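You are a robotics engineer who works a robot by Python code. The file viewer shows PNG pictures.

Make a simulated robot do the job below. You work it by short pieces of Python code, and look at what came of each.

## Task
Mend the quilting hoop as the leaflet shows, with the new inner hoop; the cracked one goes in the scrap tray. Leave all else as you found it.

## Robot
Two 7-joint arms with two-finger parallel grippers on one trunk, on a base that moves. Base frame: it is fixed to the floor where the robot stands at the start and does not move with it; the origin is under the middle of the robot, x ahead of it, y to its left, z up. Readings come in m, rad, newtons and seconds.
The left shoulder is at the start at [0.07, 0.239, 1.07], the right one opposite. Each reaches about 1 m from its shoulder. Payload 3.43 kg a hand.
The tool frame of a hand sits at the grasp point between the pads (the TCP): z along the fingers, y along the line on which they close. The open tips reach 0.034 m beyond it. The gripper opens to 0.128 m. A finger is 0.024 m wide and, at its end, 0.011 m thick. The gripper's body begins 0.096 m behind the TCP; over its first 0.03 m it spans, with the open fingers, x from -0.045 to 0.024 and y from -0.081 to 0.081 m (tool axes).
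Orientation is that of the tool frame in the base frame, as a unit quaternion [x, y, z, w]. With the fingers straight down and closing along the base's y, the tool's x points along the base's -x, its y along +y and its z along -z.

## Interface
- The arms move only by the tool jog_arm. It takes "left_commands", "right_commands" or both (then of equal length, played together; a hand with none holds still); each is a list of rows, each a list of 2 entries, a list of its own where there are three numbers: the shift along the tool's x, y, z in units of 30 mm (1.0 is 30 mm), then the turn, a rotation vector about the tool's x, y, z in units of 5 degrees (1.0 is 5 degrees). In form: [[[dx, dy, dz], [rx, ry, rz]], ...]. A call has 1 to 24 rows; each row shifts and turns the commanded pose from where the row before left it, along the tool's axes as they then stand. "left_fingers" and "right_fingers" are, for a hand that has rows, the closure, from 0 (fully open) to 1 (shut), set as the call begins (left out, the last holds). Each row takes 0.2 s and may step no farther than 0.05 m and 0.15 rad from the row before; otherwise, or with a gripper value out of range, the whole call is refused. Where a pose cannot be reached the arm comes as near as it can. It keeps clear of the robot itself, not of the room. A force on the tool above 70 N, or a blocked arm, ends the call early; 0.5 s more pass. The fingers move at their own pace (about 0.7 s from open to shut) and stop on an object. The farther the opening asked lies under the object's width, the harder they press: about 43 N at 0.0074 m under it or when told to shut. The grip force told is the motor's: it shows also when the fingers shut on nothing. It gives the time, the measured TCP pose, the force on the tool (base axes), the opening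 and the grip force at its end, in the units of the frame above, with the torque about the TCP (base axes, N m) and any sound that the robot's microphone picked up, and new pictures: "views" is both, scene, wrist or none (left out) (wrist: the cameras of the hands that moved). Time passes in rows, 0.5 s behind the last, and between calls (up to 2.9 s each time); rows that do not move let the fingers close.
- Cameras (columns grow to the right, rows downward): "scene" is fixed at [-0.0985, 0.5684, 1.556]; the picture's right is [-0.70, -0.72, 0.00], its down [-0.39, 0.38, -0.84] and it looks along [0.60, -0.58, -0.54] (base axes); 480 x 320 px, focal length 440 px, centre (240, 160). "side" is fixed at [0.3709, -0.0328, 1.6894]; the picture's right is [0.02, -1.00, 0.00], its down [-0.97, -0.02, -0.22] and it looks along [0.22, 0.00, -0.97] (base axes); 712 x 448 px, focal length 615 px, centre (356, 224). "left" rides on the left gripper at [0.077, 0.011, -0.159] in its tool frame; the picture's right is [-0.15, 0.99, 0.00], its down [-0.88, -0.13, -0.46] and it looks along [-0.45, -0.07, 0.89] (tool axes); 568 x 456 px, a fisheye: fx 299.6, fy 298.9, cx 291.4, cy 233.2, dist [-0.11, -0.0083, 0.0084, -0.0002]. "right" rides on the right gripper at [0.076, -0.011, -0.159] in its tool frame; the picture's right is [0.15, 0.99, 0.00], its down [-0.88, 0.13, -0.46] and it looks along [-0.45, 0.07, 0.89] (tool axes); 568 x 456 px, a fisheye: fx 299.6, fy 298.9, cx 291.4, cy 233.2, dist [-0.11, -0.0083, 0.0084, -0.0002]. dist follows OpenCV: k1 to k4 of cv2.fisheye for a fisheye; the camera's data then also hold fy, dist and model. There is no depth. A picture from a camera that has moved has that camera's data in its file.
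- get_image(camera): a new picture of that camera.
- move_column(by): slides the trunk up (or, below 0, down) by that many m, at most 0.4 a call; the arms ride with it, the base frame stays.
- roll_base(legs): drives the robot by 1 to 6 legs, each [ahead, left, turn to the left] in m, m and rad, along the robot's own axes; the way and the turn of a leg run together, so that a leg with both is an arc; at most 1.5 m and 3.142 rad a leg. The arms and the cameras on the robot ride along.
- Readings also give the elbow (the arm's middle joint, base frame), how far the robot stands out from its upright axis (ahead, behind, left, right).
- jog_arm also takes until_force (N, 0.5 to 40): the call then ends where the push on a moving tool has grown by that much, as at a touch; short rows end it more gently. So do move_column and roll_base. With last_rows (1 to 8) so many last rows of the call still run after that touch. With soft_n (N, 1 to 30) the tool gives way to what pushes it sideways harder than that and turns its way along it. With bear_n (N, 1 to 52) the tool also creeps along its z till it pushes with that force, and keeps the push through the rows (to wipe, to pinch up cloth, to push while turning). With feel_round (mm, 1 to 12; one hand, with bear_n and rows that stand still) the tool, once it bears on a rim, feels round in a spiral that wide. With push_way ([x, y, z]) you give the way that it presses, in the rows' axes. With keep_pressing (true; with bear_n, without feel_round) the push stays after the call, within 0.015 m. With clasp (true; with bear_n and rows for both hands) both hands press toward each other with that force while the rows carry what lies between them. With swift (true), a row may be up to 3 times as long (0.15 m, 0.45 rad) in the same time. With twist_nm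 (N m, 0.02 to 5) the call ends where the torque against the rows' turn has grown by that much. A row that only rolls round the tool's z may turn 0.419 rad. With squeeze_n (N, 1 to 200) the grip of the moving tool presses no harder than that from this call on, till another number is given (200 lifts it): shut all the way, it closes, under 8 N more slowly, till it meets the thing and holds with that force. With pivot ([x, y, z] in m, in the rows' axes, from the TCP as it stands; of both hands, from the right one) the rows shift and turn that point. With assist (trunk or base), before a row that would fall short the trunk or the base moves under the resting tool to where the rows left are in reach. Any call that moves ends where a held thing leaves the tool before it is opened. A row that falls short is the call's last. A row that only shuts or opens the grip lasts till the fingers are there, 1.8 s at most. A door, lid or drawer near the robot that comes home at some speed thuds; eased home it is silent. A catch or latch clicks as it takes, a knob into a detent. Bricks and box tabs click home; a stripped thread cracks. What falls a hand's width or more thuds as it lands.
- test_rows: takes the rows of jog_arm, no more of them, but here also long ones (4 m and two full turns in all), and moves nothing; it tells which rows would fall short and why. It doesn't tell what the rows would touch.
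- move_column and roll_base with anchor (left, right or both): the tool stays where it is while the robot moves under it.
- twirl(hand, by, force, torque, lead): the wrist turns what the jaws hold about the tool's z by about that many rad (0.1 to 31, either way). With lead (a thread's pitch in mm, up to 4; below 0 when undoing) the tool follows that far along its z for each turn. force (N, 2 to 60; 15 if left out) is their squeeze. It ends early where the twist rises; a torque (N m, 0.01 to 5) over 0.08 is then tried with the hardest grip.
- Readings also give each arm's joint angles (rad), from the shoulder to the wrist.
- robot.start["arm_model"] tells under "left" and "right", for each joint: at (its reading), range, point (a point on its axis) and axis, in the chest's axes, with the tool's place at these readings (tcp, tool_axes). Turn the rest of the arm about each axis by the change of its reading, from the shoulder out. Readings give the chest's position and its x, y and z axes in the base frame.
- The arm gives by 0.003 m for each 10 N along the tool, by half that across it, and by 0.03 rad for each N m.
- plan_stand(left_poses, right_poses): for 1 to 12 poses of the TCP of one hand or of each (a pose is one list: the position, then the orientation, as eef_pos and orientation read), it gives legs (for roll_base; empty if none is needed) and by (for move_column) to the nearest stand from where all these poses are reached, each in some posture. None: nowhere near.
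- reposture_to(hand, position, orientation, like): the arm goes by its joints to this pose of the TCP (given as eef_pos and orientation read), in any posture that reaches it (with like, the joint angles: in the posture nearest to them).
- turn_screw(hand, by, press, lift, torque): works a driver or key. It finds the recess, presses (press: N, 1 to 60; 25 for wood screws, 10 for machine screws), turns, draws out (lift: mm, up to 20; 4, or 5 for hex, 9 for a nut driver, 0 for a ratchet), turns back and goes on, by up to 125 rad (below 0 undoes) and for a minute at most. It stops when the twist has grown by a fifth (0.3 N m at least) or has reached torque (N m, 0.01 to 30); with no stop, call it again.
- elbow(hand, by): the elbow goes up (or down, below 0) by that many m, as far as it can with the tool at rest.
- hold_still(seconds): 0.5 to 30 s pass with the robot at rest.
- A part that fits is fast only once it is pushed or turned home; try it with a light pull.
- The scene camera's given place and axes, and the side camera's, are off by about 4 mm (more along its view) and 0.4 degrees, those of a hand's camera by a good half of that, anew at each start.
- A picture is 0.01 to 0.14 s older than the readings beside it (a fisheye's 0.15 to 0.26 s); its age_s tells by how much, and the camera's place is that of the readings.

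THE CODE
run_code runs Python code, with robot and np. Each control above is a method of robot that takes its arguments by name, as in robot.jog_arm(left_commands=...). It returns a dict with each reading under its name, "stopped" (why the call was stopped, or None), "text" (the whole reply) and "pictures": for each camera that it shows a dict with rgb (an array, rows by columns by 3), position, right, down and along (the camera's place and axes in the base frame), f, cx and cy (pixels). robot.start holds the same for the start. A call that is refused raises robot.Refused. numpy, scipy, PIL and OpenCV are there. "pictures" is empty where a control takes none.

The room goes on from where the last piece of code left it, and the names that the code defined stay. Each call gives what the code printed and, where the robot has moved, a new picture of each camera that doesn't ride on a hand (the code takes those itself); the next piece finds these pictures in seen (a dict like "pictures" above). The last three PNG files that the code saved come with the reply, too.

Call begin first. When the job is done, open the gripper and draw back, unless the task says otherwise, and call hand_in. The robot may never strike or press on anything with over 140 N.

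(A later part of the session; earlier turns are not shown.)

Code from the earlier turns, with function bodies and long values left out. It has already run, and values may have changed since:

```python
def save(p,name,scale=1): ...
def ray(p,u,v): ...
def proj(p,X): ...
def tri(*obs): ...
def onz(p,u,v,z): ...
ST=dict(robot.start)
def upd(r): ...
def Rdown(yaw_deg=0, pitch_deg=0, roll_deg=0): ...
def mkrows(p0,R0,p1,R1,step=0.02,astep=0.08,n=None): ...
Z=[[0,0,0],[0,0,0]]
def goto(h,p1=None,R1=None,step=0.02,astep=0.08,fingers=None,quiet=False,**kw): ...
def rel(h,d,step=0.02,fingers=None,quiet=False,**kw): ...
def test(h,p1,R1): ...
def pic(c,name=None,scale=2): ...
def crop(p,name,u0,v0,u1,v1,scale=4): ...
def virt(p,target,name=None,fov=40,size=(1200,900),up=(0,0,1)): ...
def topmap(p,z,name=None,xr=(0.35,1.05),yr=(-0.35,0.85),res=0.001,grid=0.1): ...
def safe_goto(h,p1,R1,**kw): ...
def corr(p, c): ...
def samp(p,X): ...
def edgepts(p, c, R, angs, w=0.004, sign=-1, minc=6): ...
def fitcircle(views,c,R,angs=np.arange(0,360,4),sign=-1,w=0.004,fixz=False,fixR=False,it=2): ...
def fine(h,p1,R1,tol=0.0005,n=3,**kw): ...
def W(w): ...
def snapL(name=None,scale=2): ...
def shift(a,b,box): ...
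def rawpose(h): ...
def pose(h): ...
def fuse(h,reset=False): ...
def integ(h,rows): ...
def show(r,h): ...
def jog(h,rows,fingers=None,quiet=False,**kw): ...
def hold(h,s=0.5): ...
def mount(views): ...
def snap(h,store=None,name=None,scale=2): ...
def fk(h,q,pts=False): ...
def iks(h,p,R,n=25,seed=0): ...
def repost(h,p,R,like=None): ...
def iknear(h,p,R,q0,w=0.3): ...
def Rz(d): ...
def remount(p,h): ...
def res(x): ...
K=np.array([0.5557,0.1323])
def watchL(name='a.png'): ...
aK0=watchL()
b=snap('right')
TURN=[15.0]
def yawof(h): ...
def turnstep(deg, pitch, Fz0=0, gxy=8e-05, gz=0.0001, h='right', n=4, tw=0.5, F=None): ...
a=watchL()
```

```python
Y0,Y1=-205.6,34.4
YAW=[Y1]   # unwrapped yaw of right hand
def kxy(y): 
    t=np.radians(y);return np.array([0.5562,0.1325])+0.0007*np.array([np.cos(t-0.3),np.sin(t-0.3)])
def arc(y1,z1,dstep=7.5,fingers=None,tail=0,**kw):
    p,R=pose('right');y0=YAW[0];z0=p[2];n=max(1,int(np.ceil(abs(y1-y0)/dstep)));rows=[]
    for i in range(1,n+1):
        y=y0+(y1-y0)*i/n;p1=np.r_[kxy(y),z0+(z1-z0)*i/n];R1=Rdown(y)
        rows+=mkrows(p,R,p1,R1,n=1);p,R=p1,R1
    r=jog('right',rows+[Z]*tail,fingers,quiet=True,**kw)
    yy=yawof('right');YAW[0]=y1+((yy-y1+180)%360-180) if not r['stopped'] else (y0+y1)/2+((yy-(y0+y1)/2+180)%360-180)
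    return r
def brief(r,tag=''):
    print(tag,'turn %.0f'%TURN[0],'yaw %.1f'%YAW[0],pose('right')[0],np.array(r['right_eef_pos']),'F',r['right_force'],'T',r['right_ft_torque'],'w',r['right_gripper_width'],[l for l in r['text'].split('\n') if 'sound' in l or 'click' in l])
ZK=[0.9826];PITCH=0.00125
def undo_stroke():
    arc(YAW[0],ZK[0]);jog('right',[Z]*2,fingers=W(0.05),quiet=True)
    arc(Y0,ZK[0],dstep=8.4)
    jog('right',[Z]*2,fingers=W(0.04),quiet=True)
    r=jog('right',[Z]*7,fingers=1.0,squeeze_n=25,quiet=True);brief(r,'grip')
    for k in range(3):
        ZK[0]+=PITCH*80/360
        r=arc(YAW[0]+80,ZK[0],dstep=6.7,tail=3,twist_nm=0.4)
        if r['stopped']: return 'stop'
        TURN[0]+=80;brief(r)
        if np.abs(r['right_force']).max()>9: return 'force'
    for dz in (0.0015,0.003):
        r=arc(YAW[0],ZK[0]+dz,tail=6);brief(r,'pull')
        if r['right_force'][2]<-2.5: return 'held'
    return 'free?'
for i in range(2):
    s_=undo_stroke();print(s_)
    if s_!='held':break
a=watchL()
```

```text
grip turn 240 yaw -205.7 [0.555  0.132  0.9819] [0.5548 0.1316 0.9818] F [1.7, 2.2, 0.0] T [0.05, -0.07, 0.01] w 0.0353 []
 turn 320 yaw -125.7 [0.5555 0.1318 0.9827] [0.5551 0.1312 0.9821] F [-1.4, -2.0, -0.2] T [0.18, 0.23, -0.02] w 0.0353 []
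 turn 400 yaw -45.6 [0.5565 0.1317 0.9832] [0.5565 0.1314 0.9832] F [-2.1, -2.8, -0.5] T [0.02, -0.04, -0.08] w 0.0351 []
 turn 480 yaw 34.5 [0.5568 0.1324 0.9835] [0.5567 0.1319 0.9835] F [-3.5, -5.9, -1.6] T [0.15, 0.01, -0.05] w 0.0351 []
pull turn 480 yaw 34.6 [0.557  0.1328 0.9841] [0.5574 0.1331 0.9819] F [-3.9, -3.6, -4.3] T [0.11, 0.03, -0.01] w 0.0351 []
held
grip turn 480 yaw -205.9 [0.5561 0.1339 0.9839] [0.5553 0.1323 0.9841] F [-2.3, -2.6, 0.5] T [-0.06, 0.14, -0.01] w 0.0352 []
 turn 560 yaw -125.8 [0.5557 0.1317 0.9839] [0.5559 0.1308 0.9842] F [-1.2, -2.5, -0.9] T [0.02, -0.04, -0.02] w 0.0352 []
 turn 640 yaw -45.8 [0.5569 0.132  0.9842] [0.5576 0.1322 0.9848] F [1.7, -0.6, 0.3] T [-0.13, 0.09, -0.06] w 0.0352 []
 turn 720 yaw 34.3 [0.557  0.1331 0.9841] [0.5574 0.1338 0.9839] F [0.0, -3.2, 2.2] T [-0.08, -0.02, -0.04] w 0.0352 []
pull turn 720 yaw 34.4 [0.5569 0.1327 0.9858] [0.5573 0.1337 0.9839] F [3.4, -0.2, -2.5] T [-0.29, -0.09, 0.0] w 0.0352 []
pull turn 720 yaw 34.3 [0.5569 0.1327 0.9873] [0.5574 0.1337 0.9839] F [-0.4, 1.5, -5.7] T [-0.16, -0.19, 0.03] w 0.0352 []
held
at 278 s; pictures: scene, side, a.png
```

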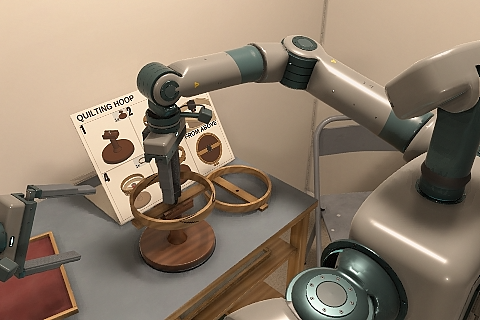

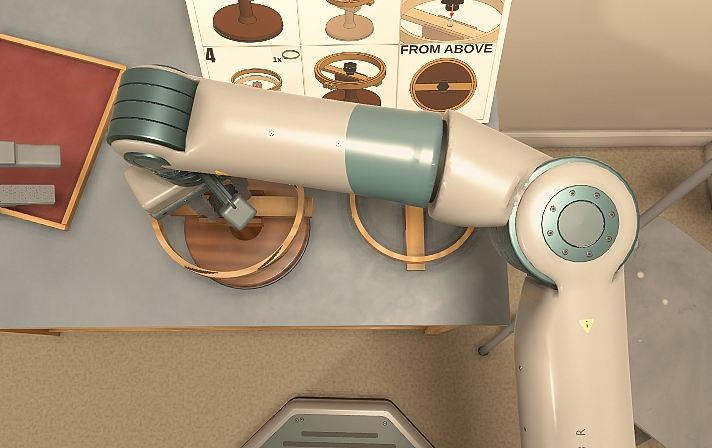

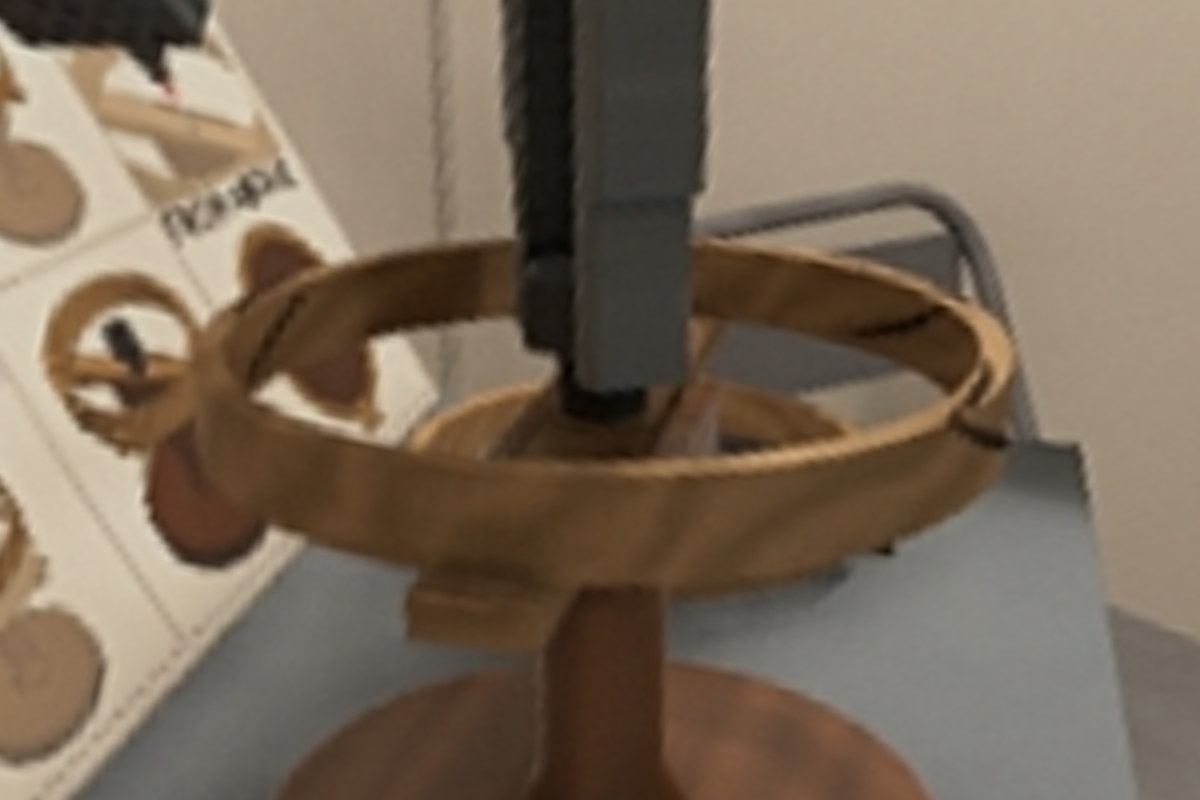

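```python
def kxy(y): 
    t=np.radians(y);return np.array([0.5562,0.1323])+0.0005*np.array([np.cos(t-0.3),np.sin(t-0.3)])
PITCH=0.0011
for i in range(3):
    s_=undo_stroke();print(s_)
    if s_!='held':break
a=watchL()
```

```text
grip turn 720 yaw -205.7 [0.5555 0.1329 0.9845] [0.556  0.134  0.9841] F [0.9, 1.6, -0.3] T [0.08, -0.02, 0.0] w 0.0351 []
 turn 800 yaw -125.7 [0.5555 0.1314 0.9843] [0.555  0.1301 0.9839] F [2.7, 1.7, 0.9] T [0.0, -0.04, -0.03] w 0.0351 []
 turn 880 yaw -45.7 [0.5568 0.1318 0.9846] [0.5576 0.1316 0.9844] F [-1.0, -1.4, 0.6] T [0.03, 0.01, 0.0] w 0.0351 []
 turn 960 yaw 34.4 [0.5569 0.1325 0.9847] [0.5574 0.1325 0.9841] F [4.7, 2.9, 0.2] T [0.03, 0.01, -0.09] w 0.0351 []
pull turn 960 yaw 34.4 [0.5567 0.1324 0.9865] [0.5574 0.1325 0.9841] F [6.1, 2.5, -3.6] T [0.04, -0.01, -0.05] w 0.0351 []
held
grip turn 960 yaw -205.7 [0.5554 0.1322 0.9845] [0.5562 0.1318 0.9848] F [0.7, 1.9, -0.4] T [0.0, -0.03, 0.0] w 0.0349 []
 turn 1040 yaw -125.6 [0.5556 0.1317 0.9852] [0.5553 0.1311 0.985 ] F [2.2, -1.6, -6.0] T [-0.02, 0.0, -0.04] w 0.0349 []
 turn 1120 yaw -45.6 [0.5566 0.1318 0.9852] [0.5568 0.1316 0.9846] F [-0.7, -3.8, -1.3] T [0.06, -0.02, -0.04] w 0.0349 []
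 turn 1200 yaw 34.5 [0.5568 0.1327 0.9856] [0.5571 0.1332 0.9854] F [2.3, -1.6, -2.8] T [0.02, -0.04, -0.04] w 0.0349 []
pull turn 1200 yaw 34.5 [0.5567 0.1324 0.9872] [0.5571 0.1332 0.9854] F [1.5, 0.4, -5.9] T [0.08, -0.03, -0.01] w 0.0349 []
held
grip turn 1200 yaw -205.5 [0.5558 0.1335 0.9858] [0.555  0.1333 0.9862] F [-2.5, -2.1, 0.2] T [0.0, -0.05, 0.01] w 0.0352 []
 turn 1280 yaw -125.4 [0.5556 0.1313 0.9863] [0.5552 0.1301 0.9869] F [0.1, 1.3, 5.7] T [0.22, 0.18, -0.03] w 0.0352 []
 turn 1360 yaw -45.4 [0.5571 0.1318 0.9863] [0.5582 0.1316 0.9864] F [0.0, -0.8, 3.5] T [-0.1, 0.12, -0.01] w 0.0352 []
 turn 1440 yaw 34.6 [0.557  0.1325 0.9869] [0.5576 0.1326 0.9877] F [2.0, 0.4, 2.1] T [0.03, 0.02, -0.02] w 0.0352 []
pull turn 1440 yaw 34.6 [0.5567 0.1324 0.988 ] [0.5576 0.1326 0.9877] F [3.0, 2.3, 1.1] T [0.04, -0.06, 0.0] w 0.0352 []
pull turn 1440 yaw 34.6 [0.5567 0.1324 0.9895] [0.5576 0.1326 0.9877] F [3.0, 0.1, -1.7] T [0.05, -0.06, -0.01] w 0.0352 []
free?
at 346 s; pictures: scene, side, a.png
```

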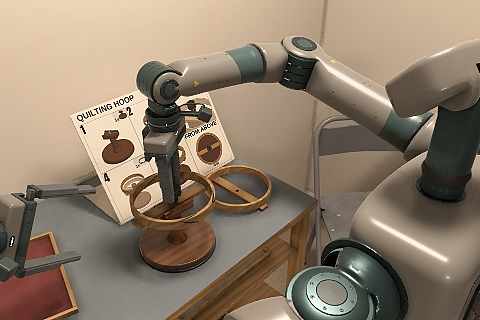

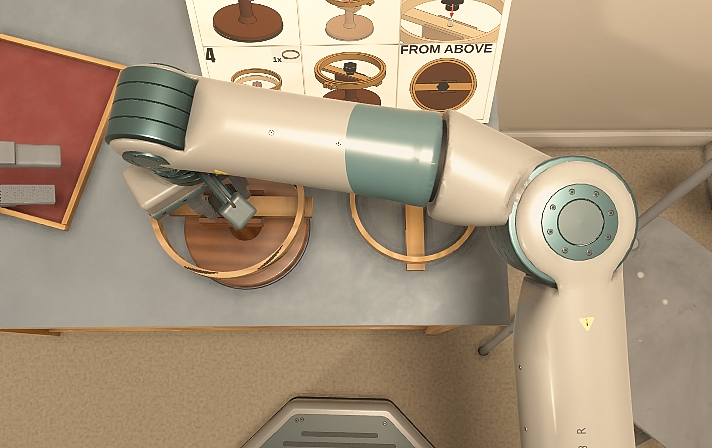

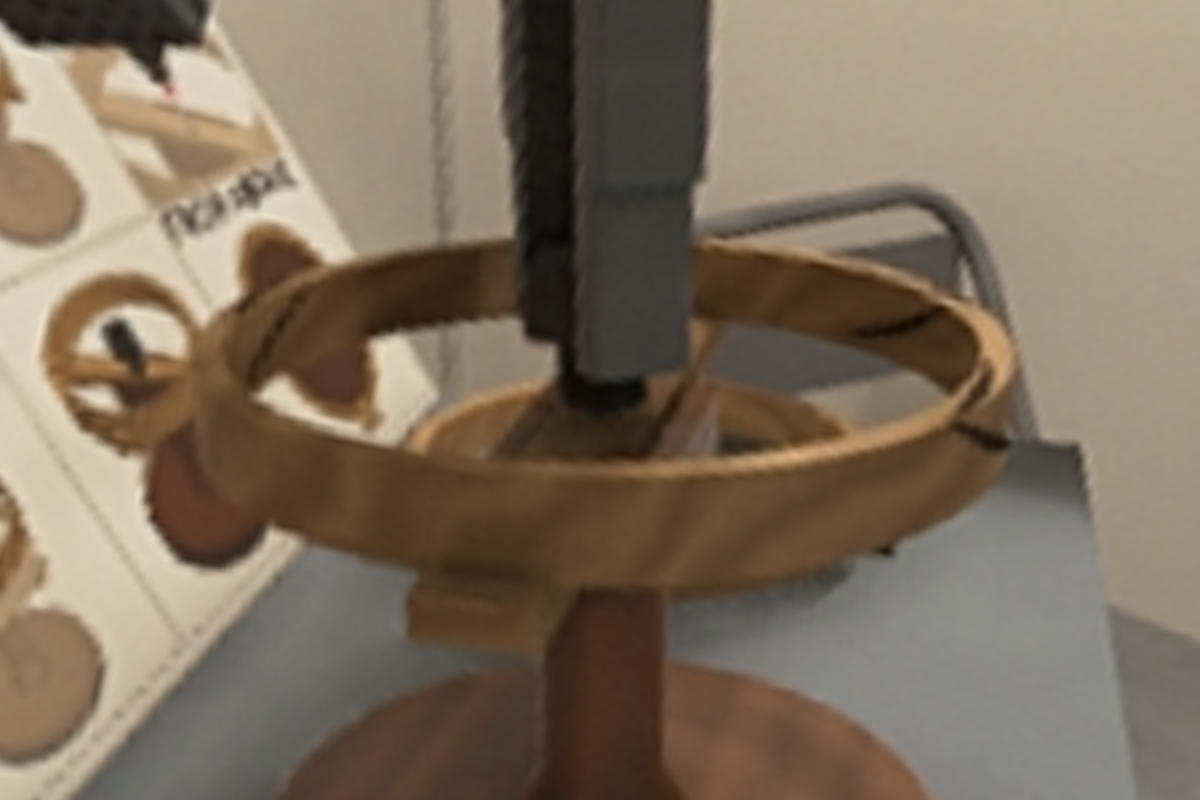

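```python
def pulltest():
    z0=ST['right_eef_pos'][2]
    for dz in (0.0015,0.003,0.0045,0.006,0.0075):
        r=arc(YAW[0],ZK[0]+dz,tail=6)
        if r['right_force'][2]<-3: brief(r,'pull');return 'held'
    brief(r,'pull');return 'free?'
def undo_stroke():
    arc(YAW[0],ZK[0]);jog('right',[Z]*2,fingers=W(0.05),quiet=True)
    arc(Y0,ZK[0],dstep=8.4)
    jog('right',[Z]*2,fingers=W(0.04),quiet=True)
    r=jog('right',[Z]*7,fingers=1.0,squeeze_n=25,quiet=True);brief(r,'grip')
    for k in range(3):
        ZK[0]+=PITCH*80/360
        r=arc(YAW[0]+80,ZK[0],dstep=6.7,tail=3,twist_nm=0.4)
        if r['stopped']: return 'stop'
        TURN[0]+=80
        if np.abs(r['right_force']).max()>9: brief(r);return 'force'
    brief(r)
    return pulltest()
s_=pulltest();print(s_)
for i in range(3):
    if s_!='held':break
    s_=undo_stroke();print(s_)
a=watchL()
```

```text
pull turn 1440 yaw 34.6 [0.5567 0.1324 0.991 ] [0.5575 0.1325 0.9877] F [4.4, 1.9, -5.7] T [0.03, -0.09, -0.02] w 0.0352 []
held
grip turn 1440 yaw -205.7 [0.5564 0.1327 0.9851] [0.5567 0.1317 0.9843] F [-1.4, -0.5, -0.1] T [-0.12, 0.1, -0.01] w 0.0352 []
 turn 1680 yaw 34.5 [0.5564 0.1326 0.987 ] [0.5558 0.1329 0.9866] F [-0.1, -0.7, 0.9] T [0.0, 0.04, -0.01] w 0.0352 []
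pull turn 1680 yaw 34.5 [0.557  0.1326 0.9946] [0.5585 0.1336 0.994 ] F [0.1, -0.2, 0.2] T [0.0, 0.01, 0.02] w 0.0352 []
free?
at 380 s; pictures: scene, side, a.png
```

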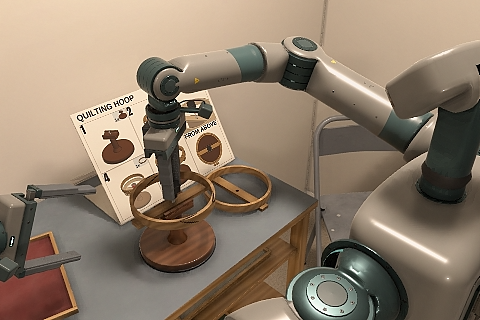

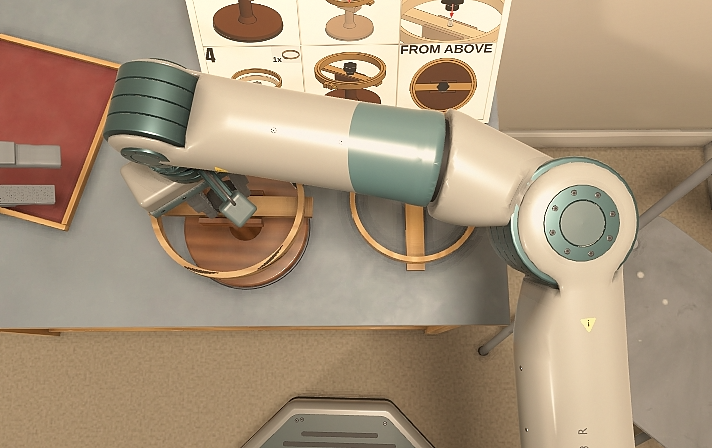

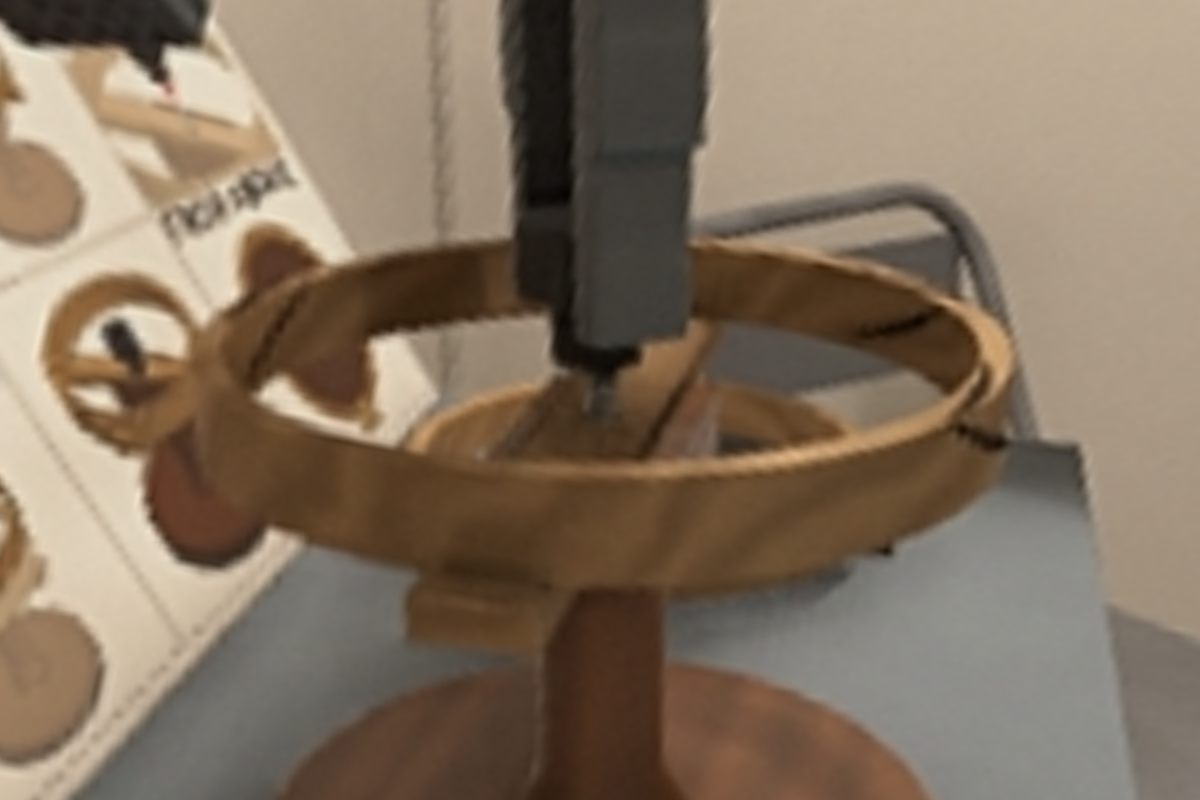

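```python
K_FREE=pose('right');refK1=snap('right');refK1L=a
rel('right',[0,0,0.008],step=0.002,until_force=4)
K_ABOVE=pose('right');refK2=snap('right',None,'b.png');refK2L=watchL()
rel('right',[0,0,0.05],step=0.008,quiet=True)
safe_goto('right',[0.52,-0.20,1.08],Rdown(20))
aS=watchL('c.png')
```

```text
right t 381.6 est [0.557  0.1325 1.0027] raw [0.5568 0.132  1.0032] z [ 0. -0. -1.] yaw 34.5 F [0.6, -0.1, 0.3] T [-0.02, -0.02, 0.02] w 0.0352 g 22.9
right t 388.4 est [ 0.5206 -0.2005  1.0792] raw [ 0.5212 -0.2011  1.0784] z [-0.001  0.    -1.   ] yaw 20.0 F [0.1, -0.1, -1.1] T [0.01, 0.0, -0.02] w 0.0352 g 22.9
at 389 s; pictures: scene, side, b.png, a.png, c.png
```

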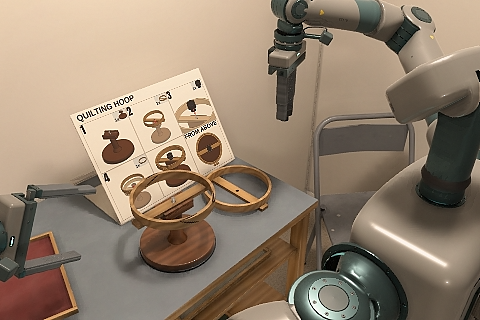

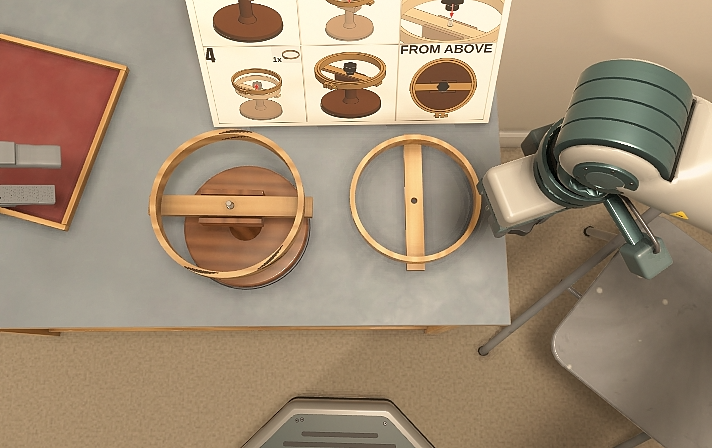

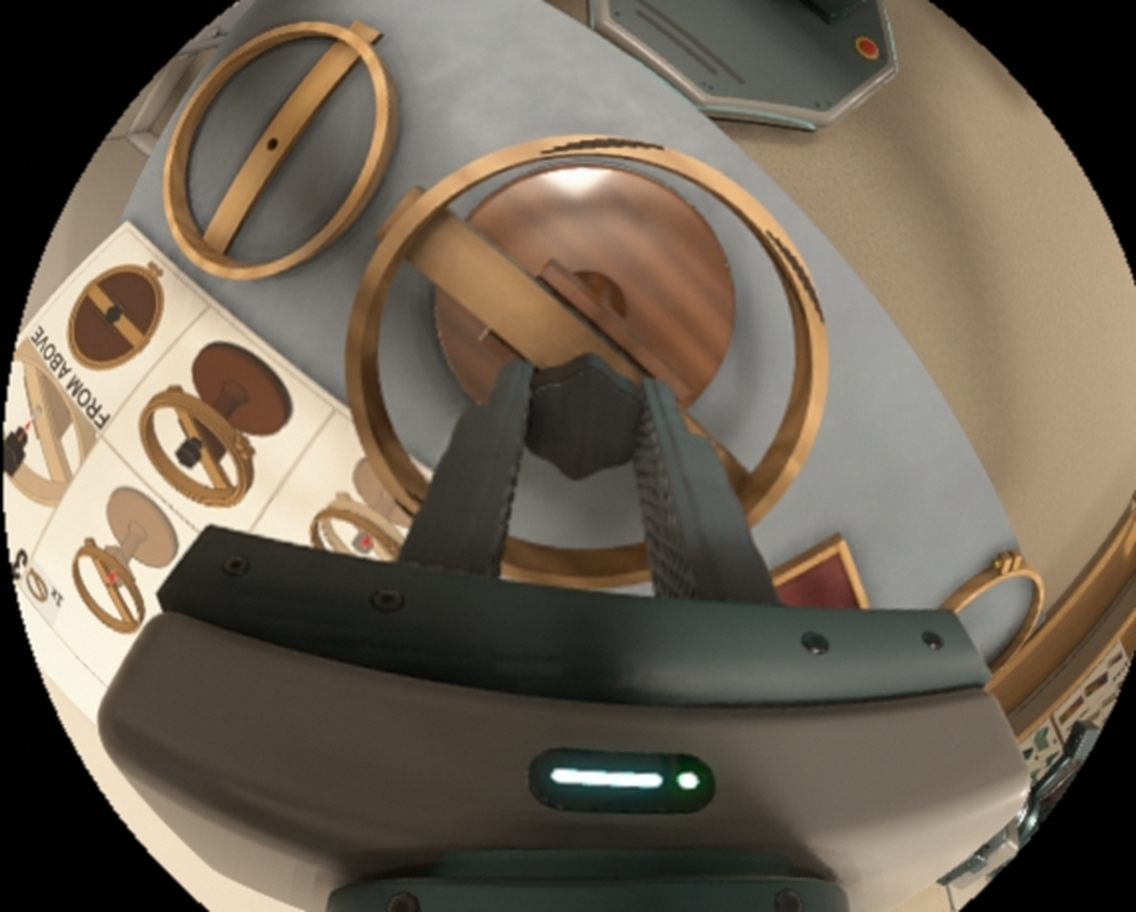

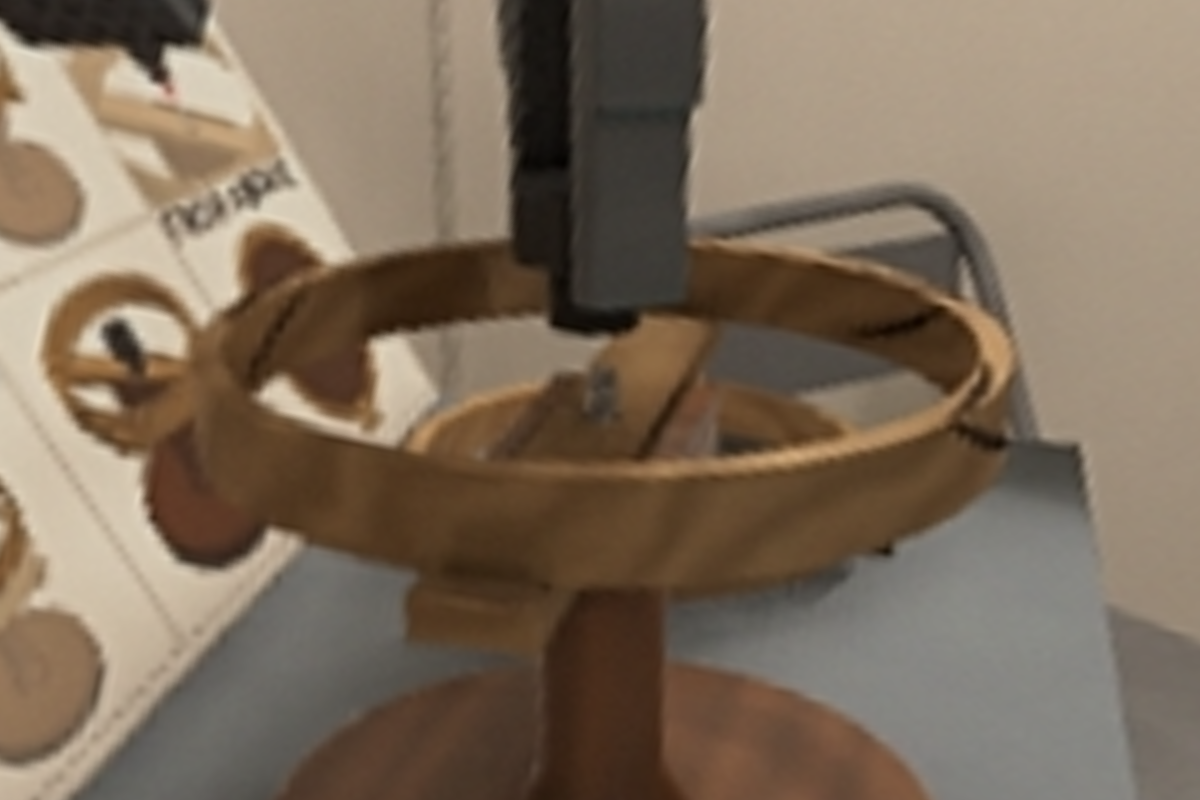

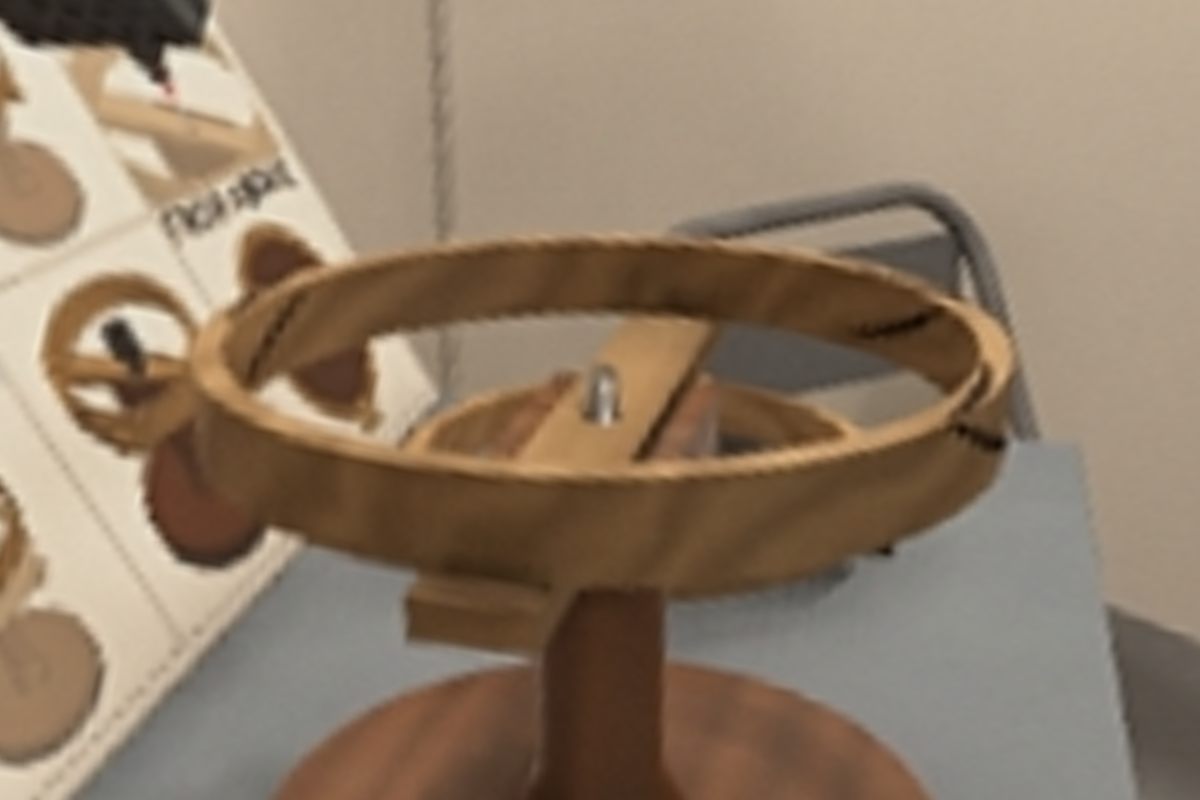

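```python
safe_goto('left',[0.555,0.33,1.06],Rdown(0),quiet=True)
safe_goto('left',[0.5555,0.1945,1.03],Rdown(90),fingers=W(0.05))
goto('left',[0.5555,0.1945,0.995],Rdown(90),step=0.006)
a=snap('left',None,'b.png');aOld0=a
print(fitcircle([a],[0.5553,0.1327,0.956],0.095,angs=np.r_[130:410:3],w=0.004,fixz=True,it=3))
topmap(a,0.934,'a.png',xr=(0.49,0.62),yr=(0.03,0.23),res=0.00015,grid=0.01);
```

```text
left t 396.7 est [0.5552 0.1943 1.0298] raw [0.5548 0.1939 1.0294] z [-0.    -0.001 -1.   ] yaw 90.0 F [1.0, -0.3, -0.5] T [0.0, -0.02, 0.02] w 0.0501 g 0.0
left t 398.5 est [0.5554 0.194  0.9953] raw [0.555  0.1928 0.996 ] z [-0. -0. -1.] yaw 90.0 F [-0.4, -0.1, -0.2] T [-0.03, 0.0, -0.01] w 0.0501 g 0.0
(array([0.5553, 0.1336, 0.956 , 0.0956]), 93, 0.1)
at 399 s; pictures: scene, side, b.png, a.png
```

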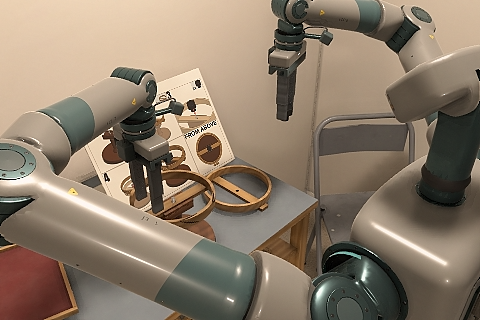

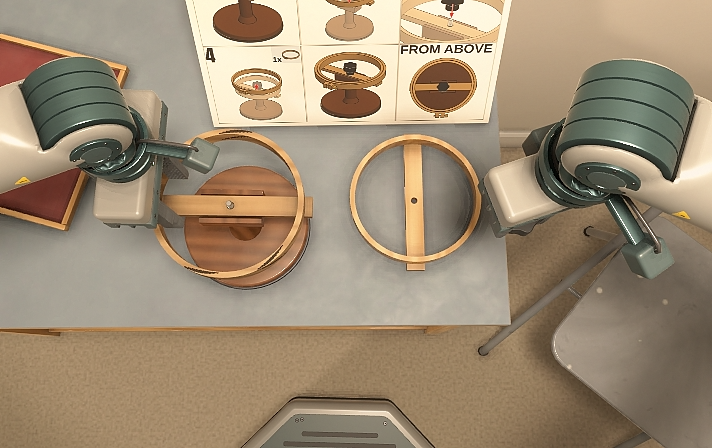

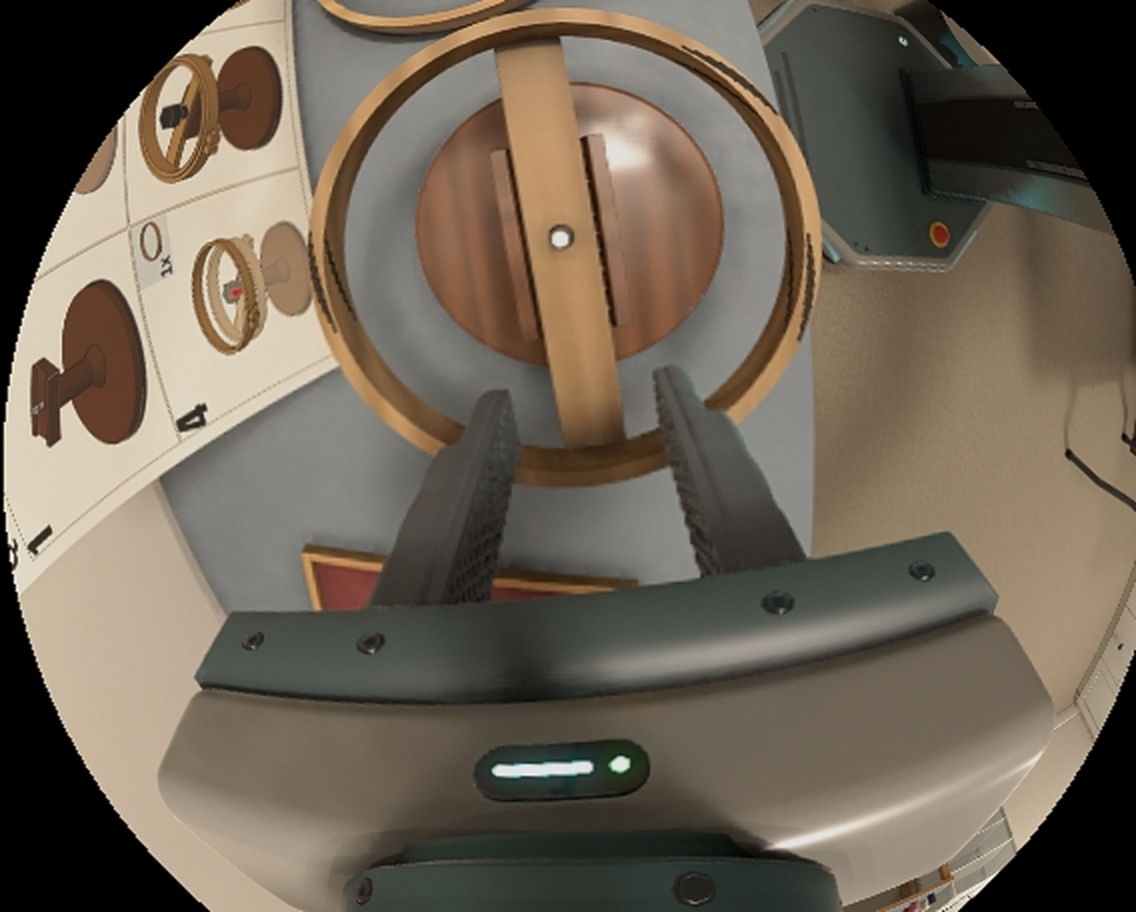

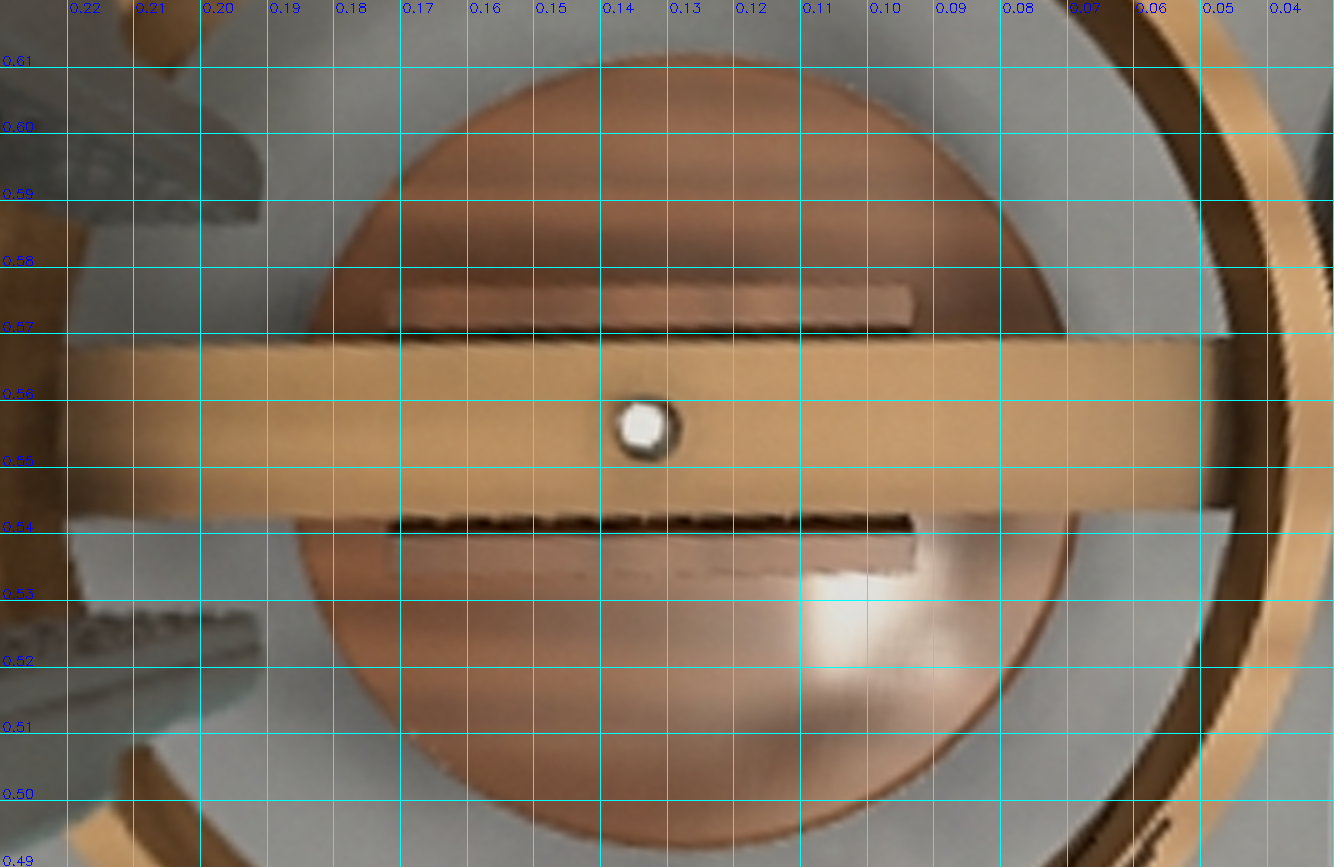

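```python
RB=Rdown(90.3)
jog('left',[Z]*2,fingers=W(0.04),quiet=True)
r=goto('left',[0.5554,0.1945,0.960],RB,step=0.003,until_force=4)
if not r['stopped']:
    jog('left',[Z]*2,fingers=W(0.031),quiet=True)
    jog('left',[Z]*6,fingers=1.0,squeeze_n=10)
    jog('left',[Z]*5,fingers=1.0,squeeze_n=200)
    G_IN=pose('left')
    a=snap('left',None,'b.png');aOld1=a
    topmap(a,0.934,'a.png',xr=(0.49,0.62),yr=(0.03,0.23),res=0.00015,grid=0.01);
```

```text
left t 402.6 est [0.5554 0.1948 0.96  ] raw [0.5556 0.1961 0.9602] z [ 0.  0. -1.] yaw 90.3 F [0.5, 0.2, 0.7] T [-0.01, 0.02, 0.0] w 0.0398 g 0.0
left t 405.6 est [0.5556 0.195  0.96  ] raw [0.556  0.1961 0.9599] z [-0.     0.001 -1.   ] yaw 90.3 F [0.9, -0.1, 1.7] T [-0.1, 0.05, -0.03] w 0.0256 g 11.7
left t 406.7 est [0.5556 0.1949 0.9599] raw [0.5561 0.1941 0.9593] z [-0.001  0.001 -1.   ] yaw 90.2 F [-0.6, -0.5, 3.1] T [-0.03, 0.02, -0.04] w 0.025 g 41.6
at 407 s; pictures: scene, side, b.png, a.png
```

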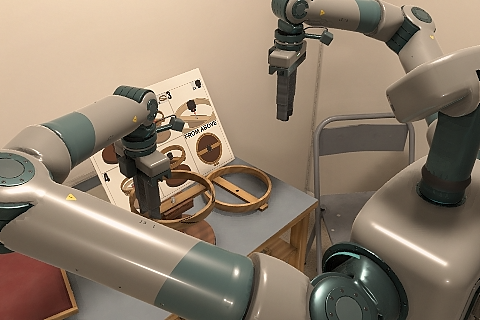

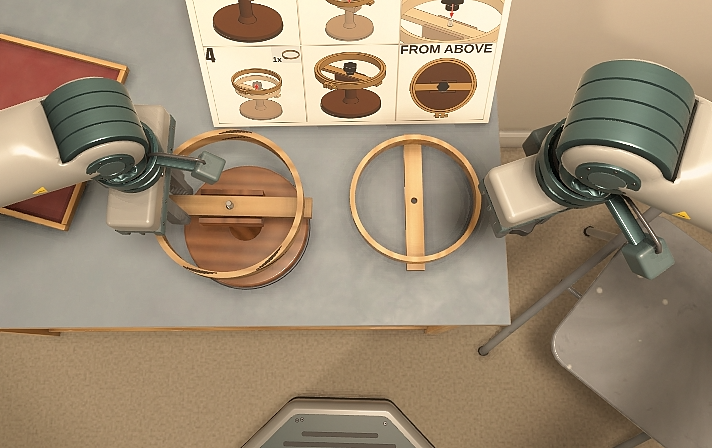

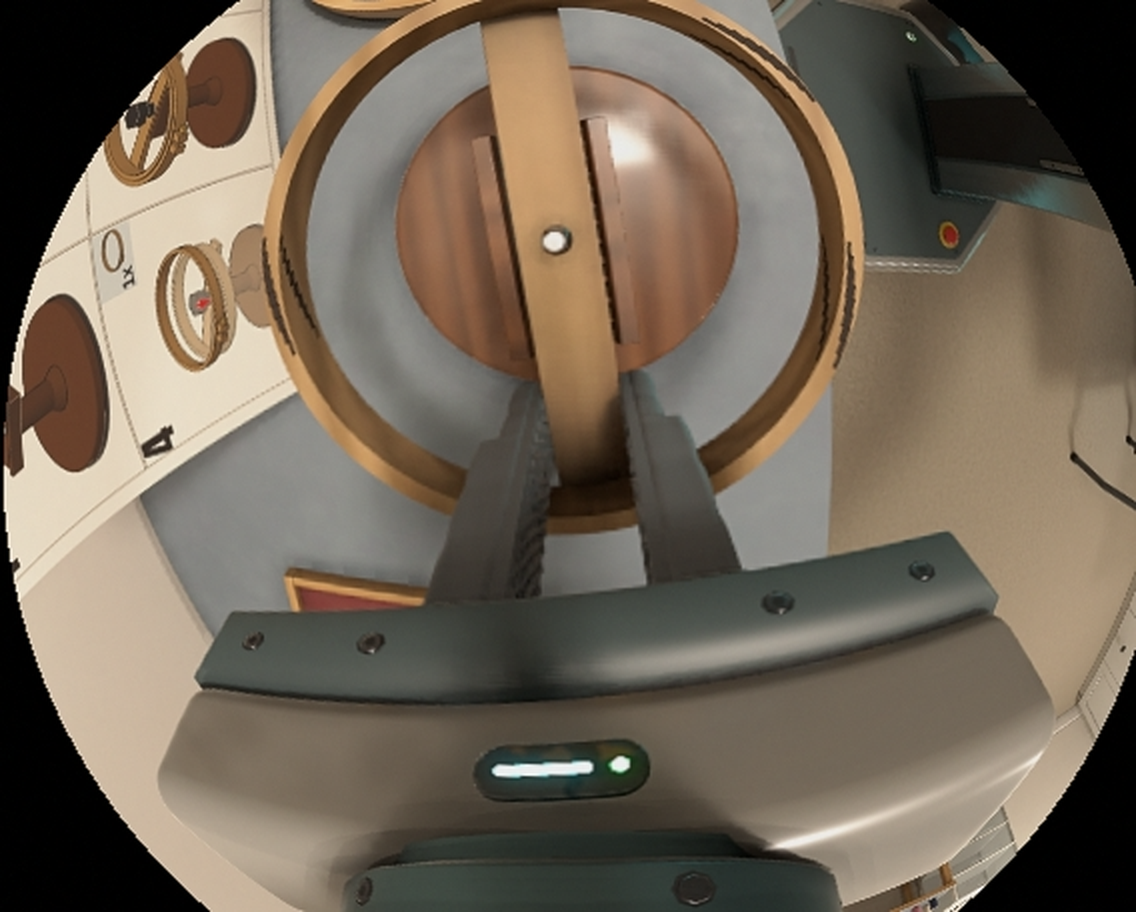

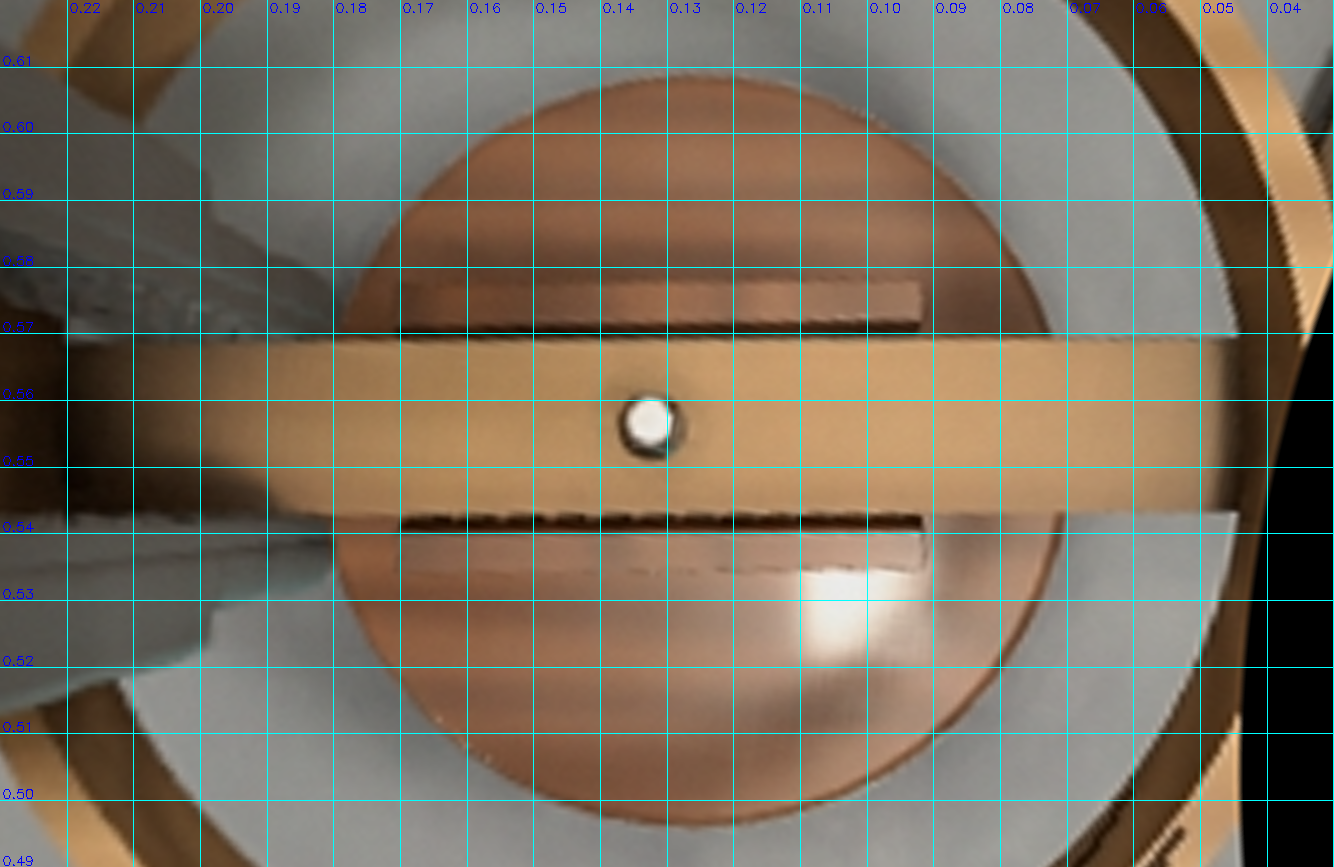

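```python
r=rel('left',[0,0,0.012],step=0.0015,until_force=7)
refI=[]
if not r['stopped']:
    refI.append(snap('left'))
    r=rel('left',[0,0,0.014],step=0.002,until_force=4)
if not r['stopped']:
    a=snap('left');refI.append(a);I_ABOVE=pose('left')
    topmap(a,0.960,'a.png',xr=(0.49,0.62),yr=(0.03,0.23),res=0.00015,grid=0.01);
    r=rel('left',[0,0,0.04],step=0.006,until_force=4)
    a=snap('left',None,'b.png')
```

```text
left t 409.5 est [0.5555 0.1949 0.9717] raw [0.5545 0.1953 0.9704] z [-0.001  0.001 -1.   ] yaw 90.2 F [1.7, -2.6, -2.1] T [0.06, -0.01, 0.07] w 0.025 g 41.1
left t 411.9 est [0.5554 0.1952 0.9855] raw [0.5551 0.1964 0.9844] z [-0.001  0.001 -1.   ] yaw 90.1 F [0.5, 0.0, -1.1] T [0.04, -0.01, 0.04] w 0.025 g 41.4
left t 414.5 est [0.5556 0.1952 1.0254] raw [0.5568 0.1955 1.0245] z [-0.001  0.001 -1.   ] yaw 90.1 F [-0.2, 0.1, -0.3] T [0.07, 0.0, -0.01] w 0.025 g 41.5
at 415 s; pictures: scene, side, a.png, b.png
```

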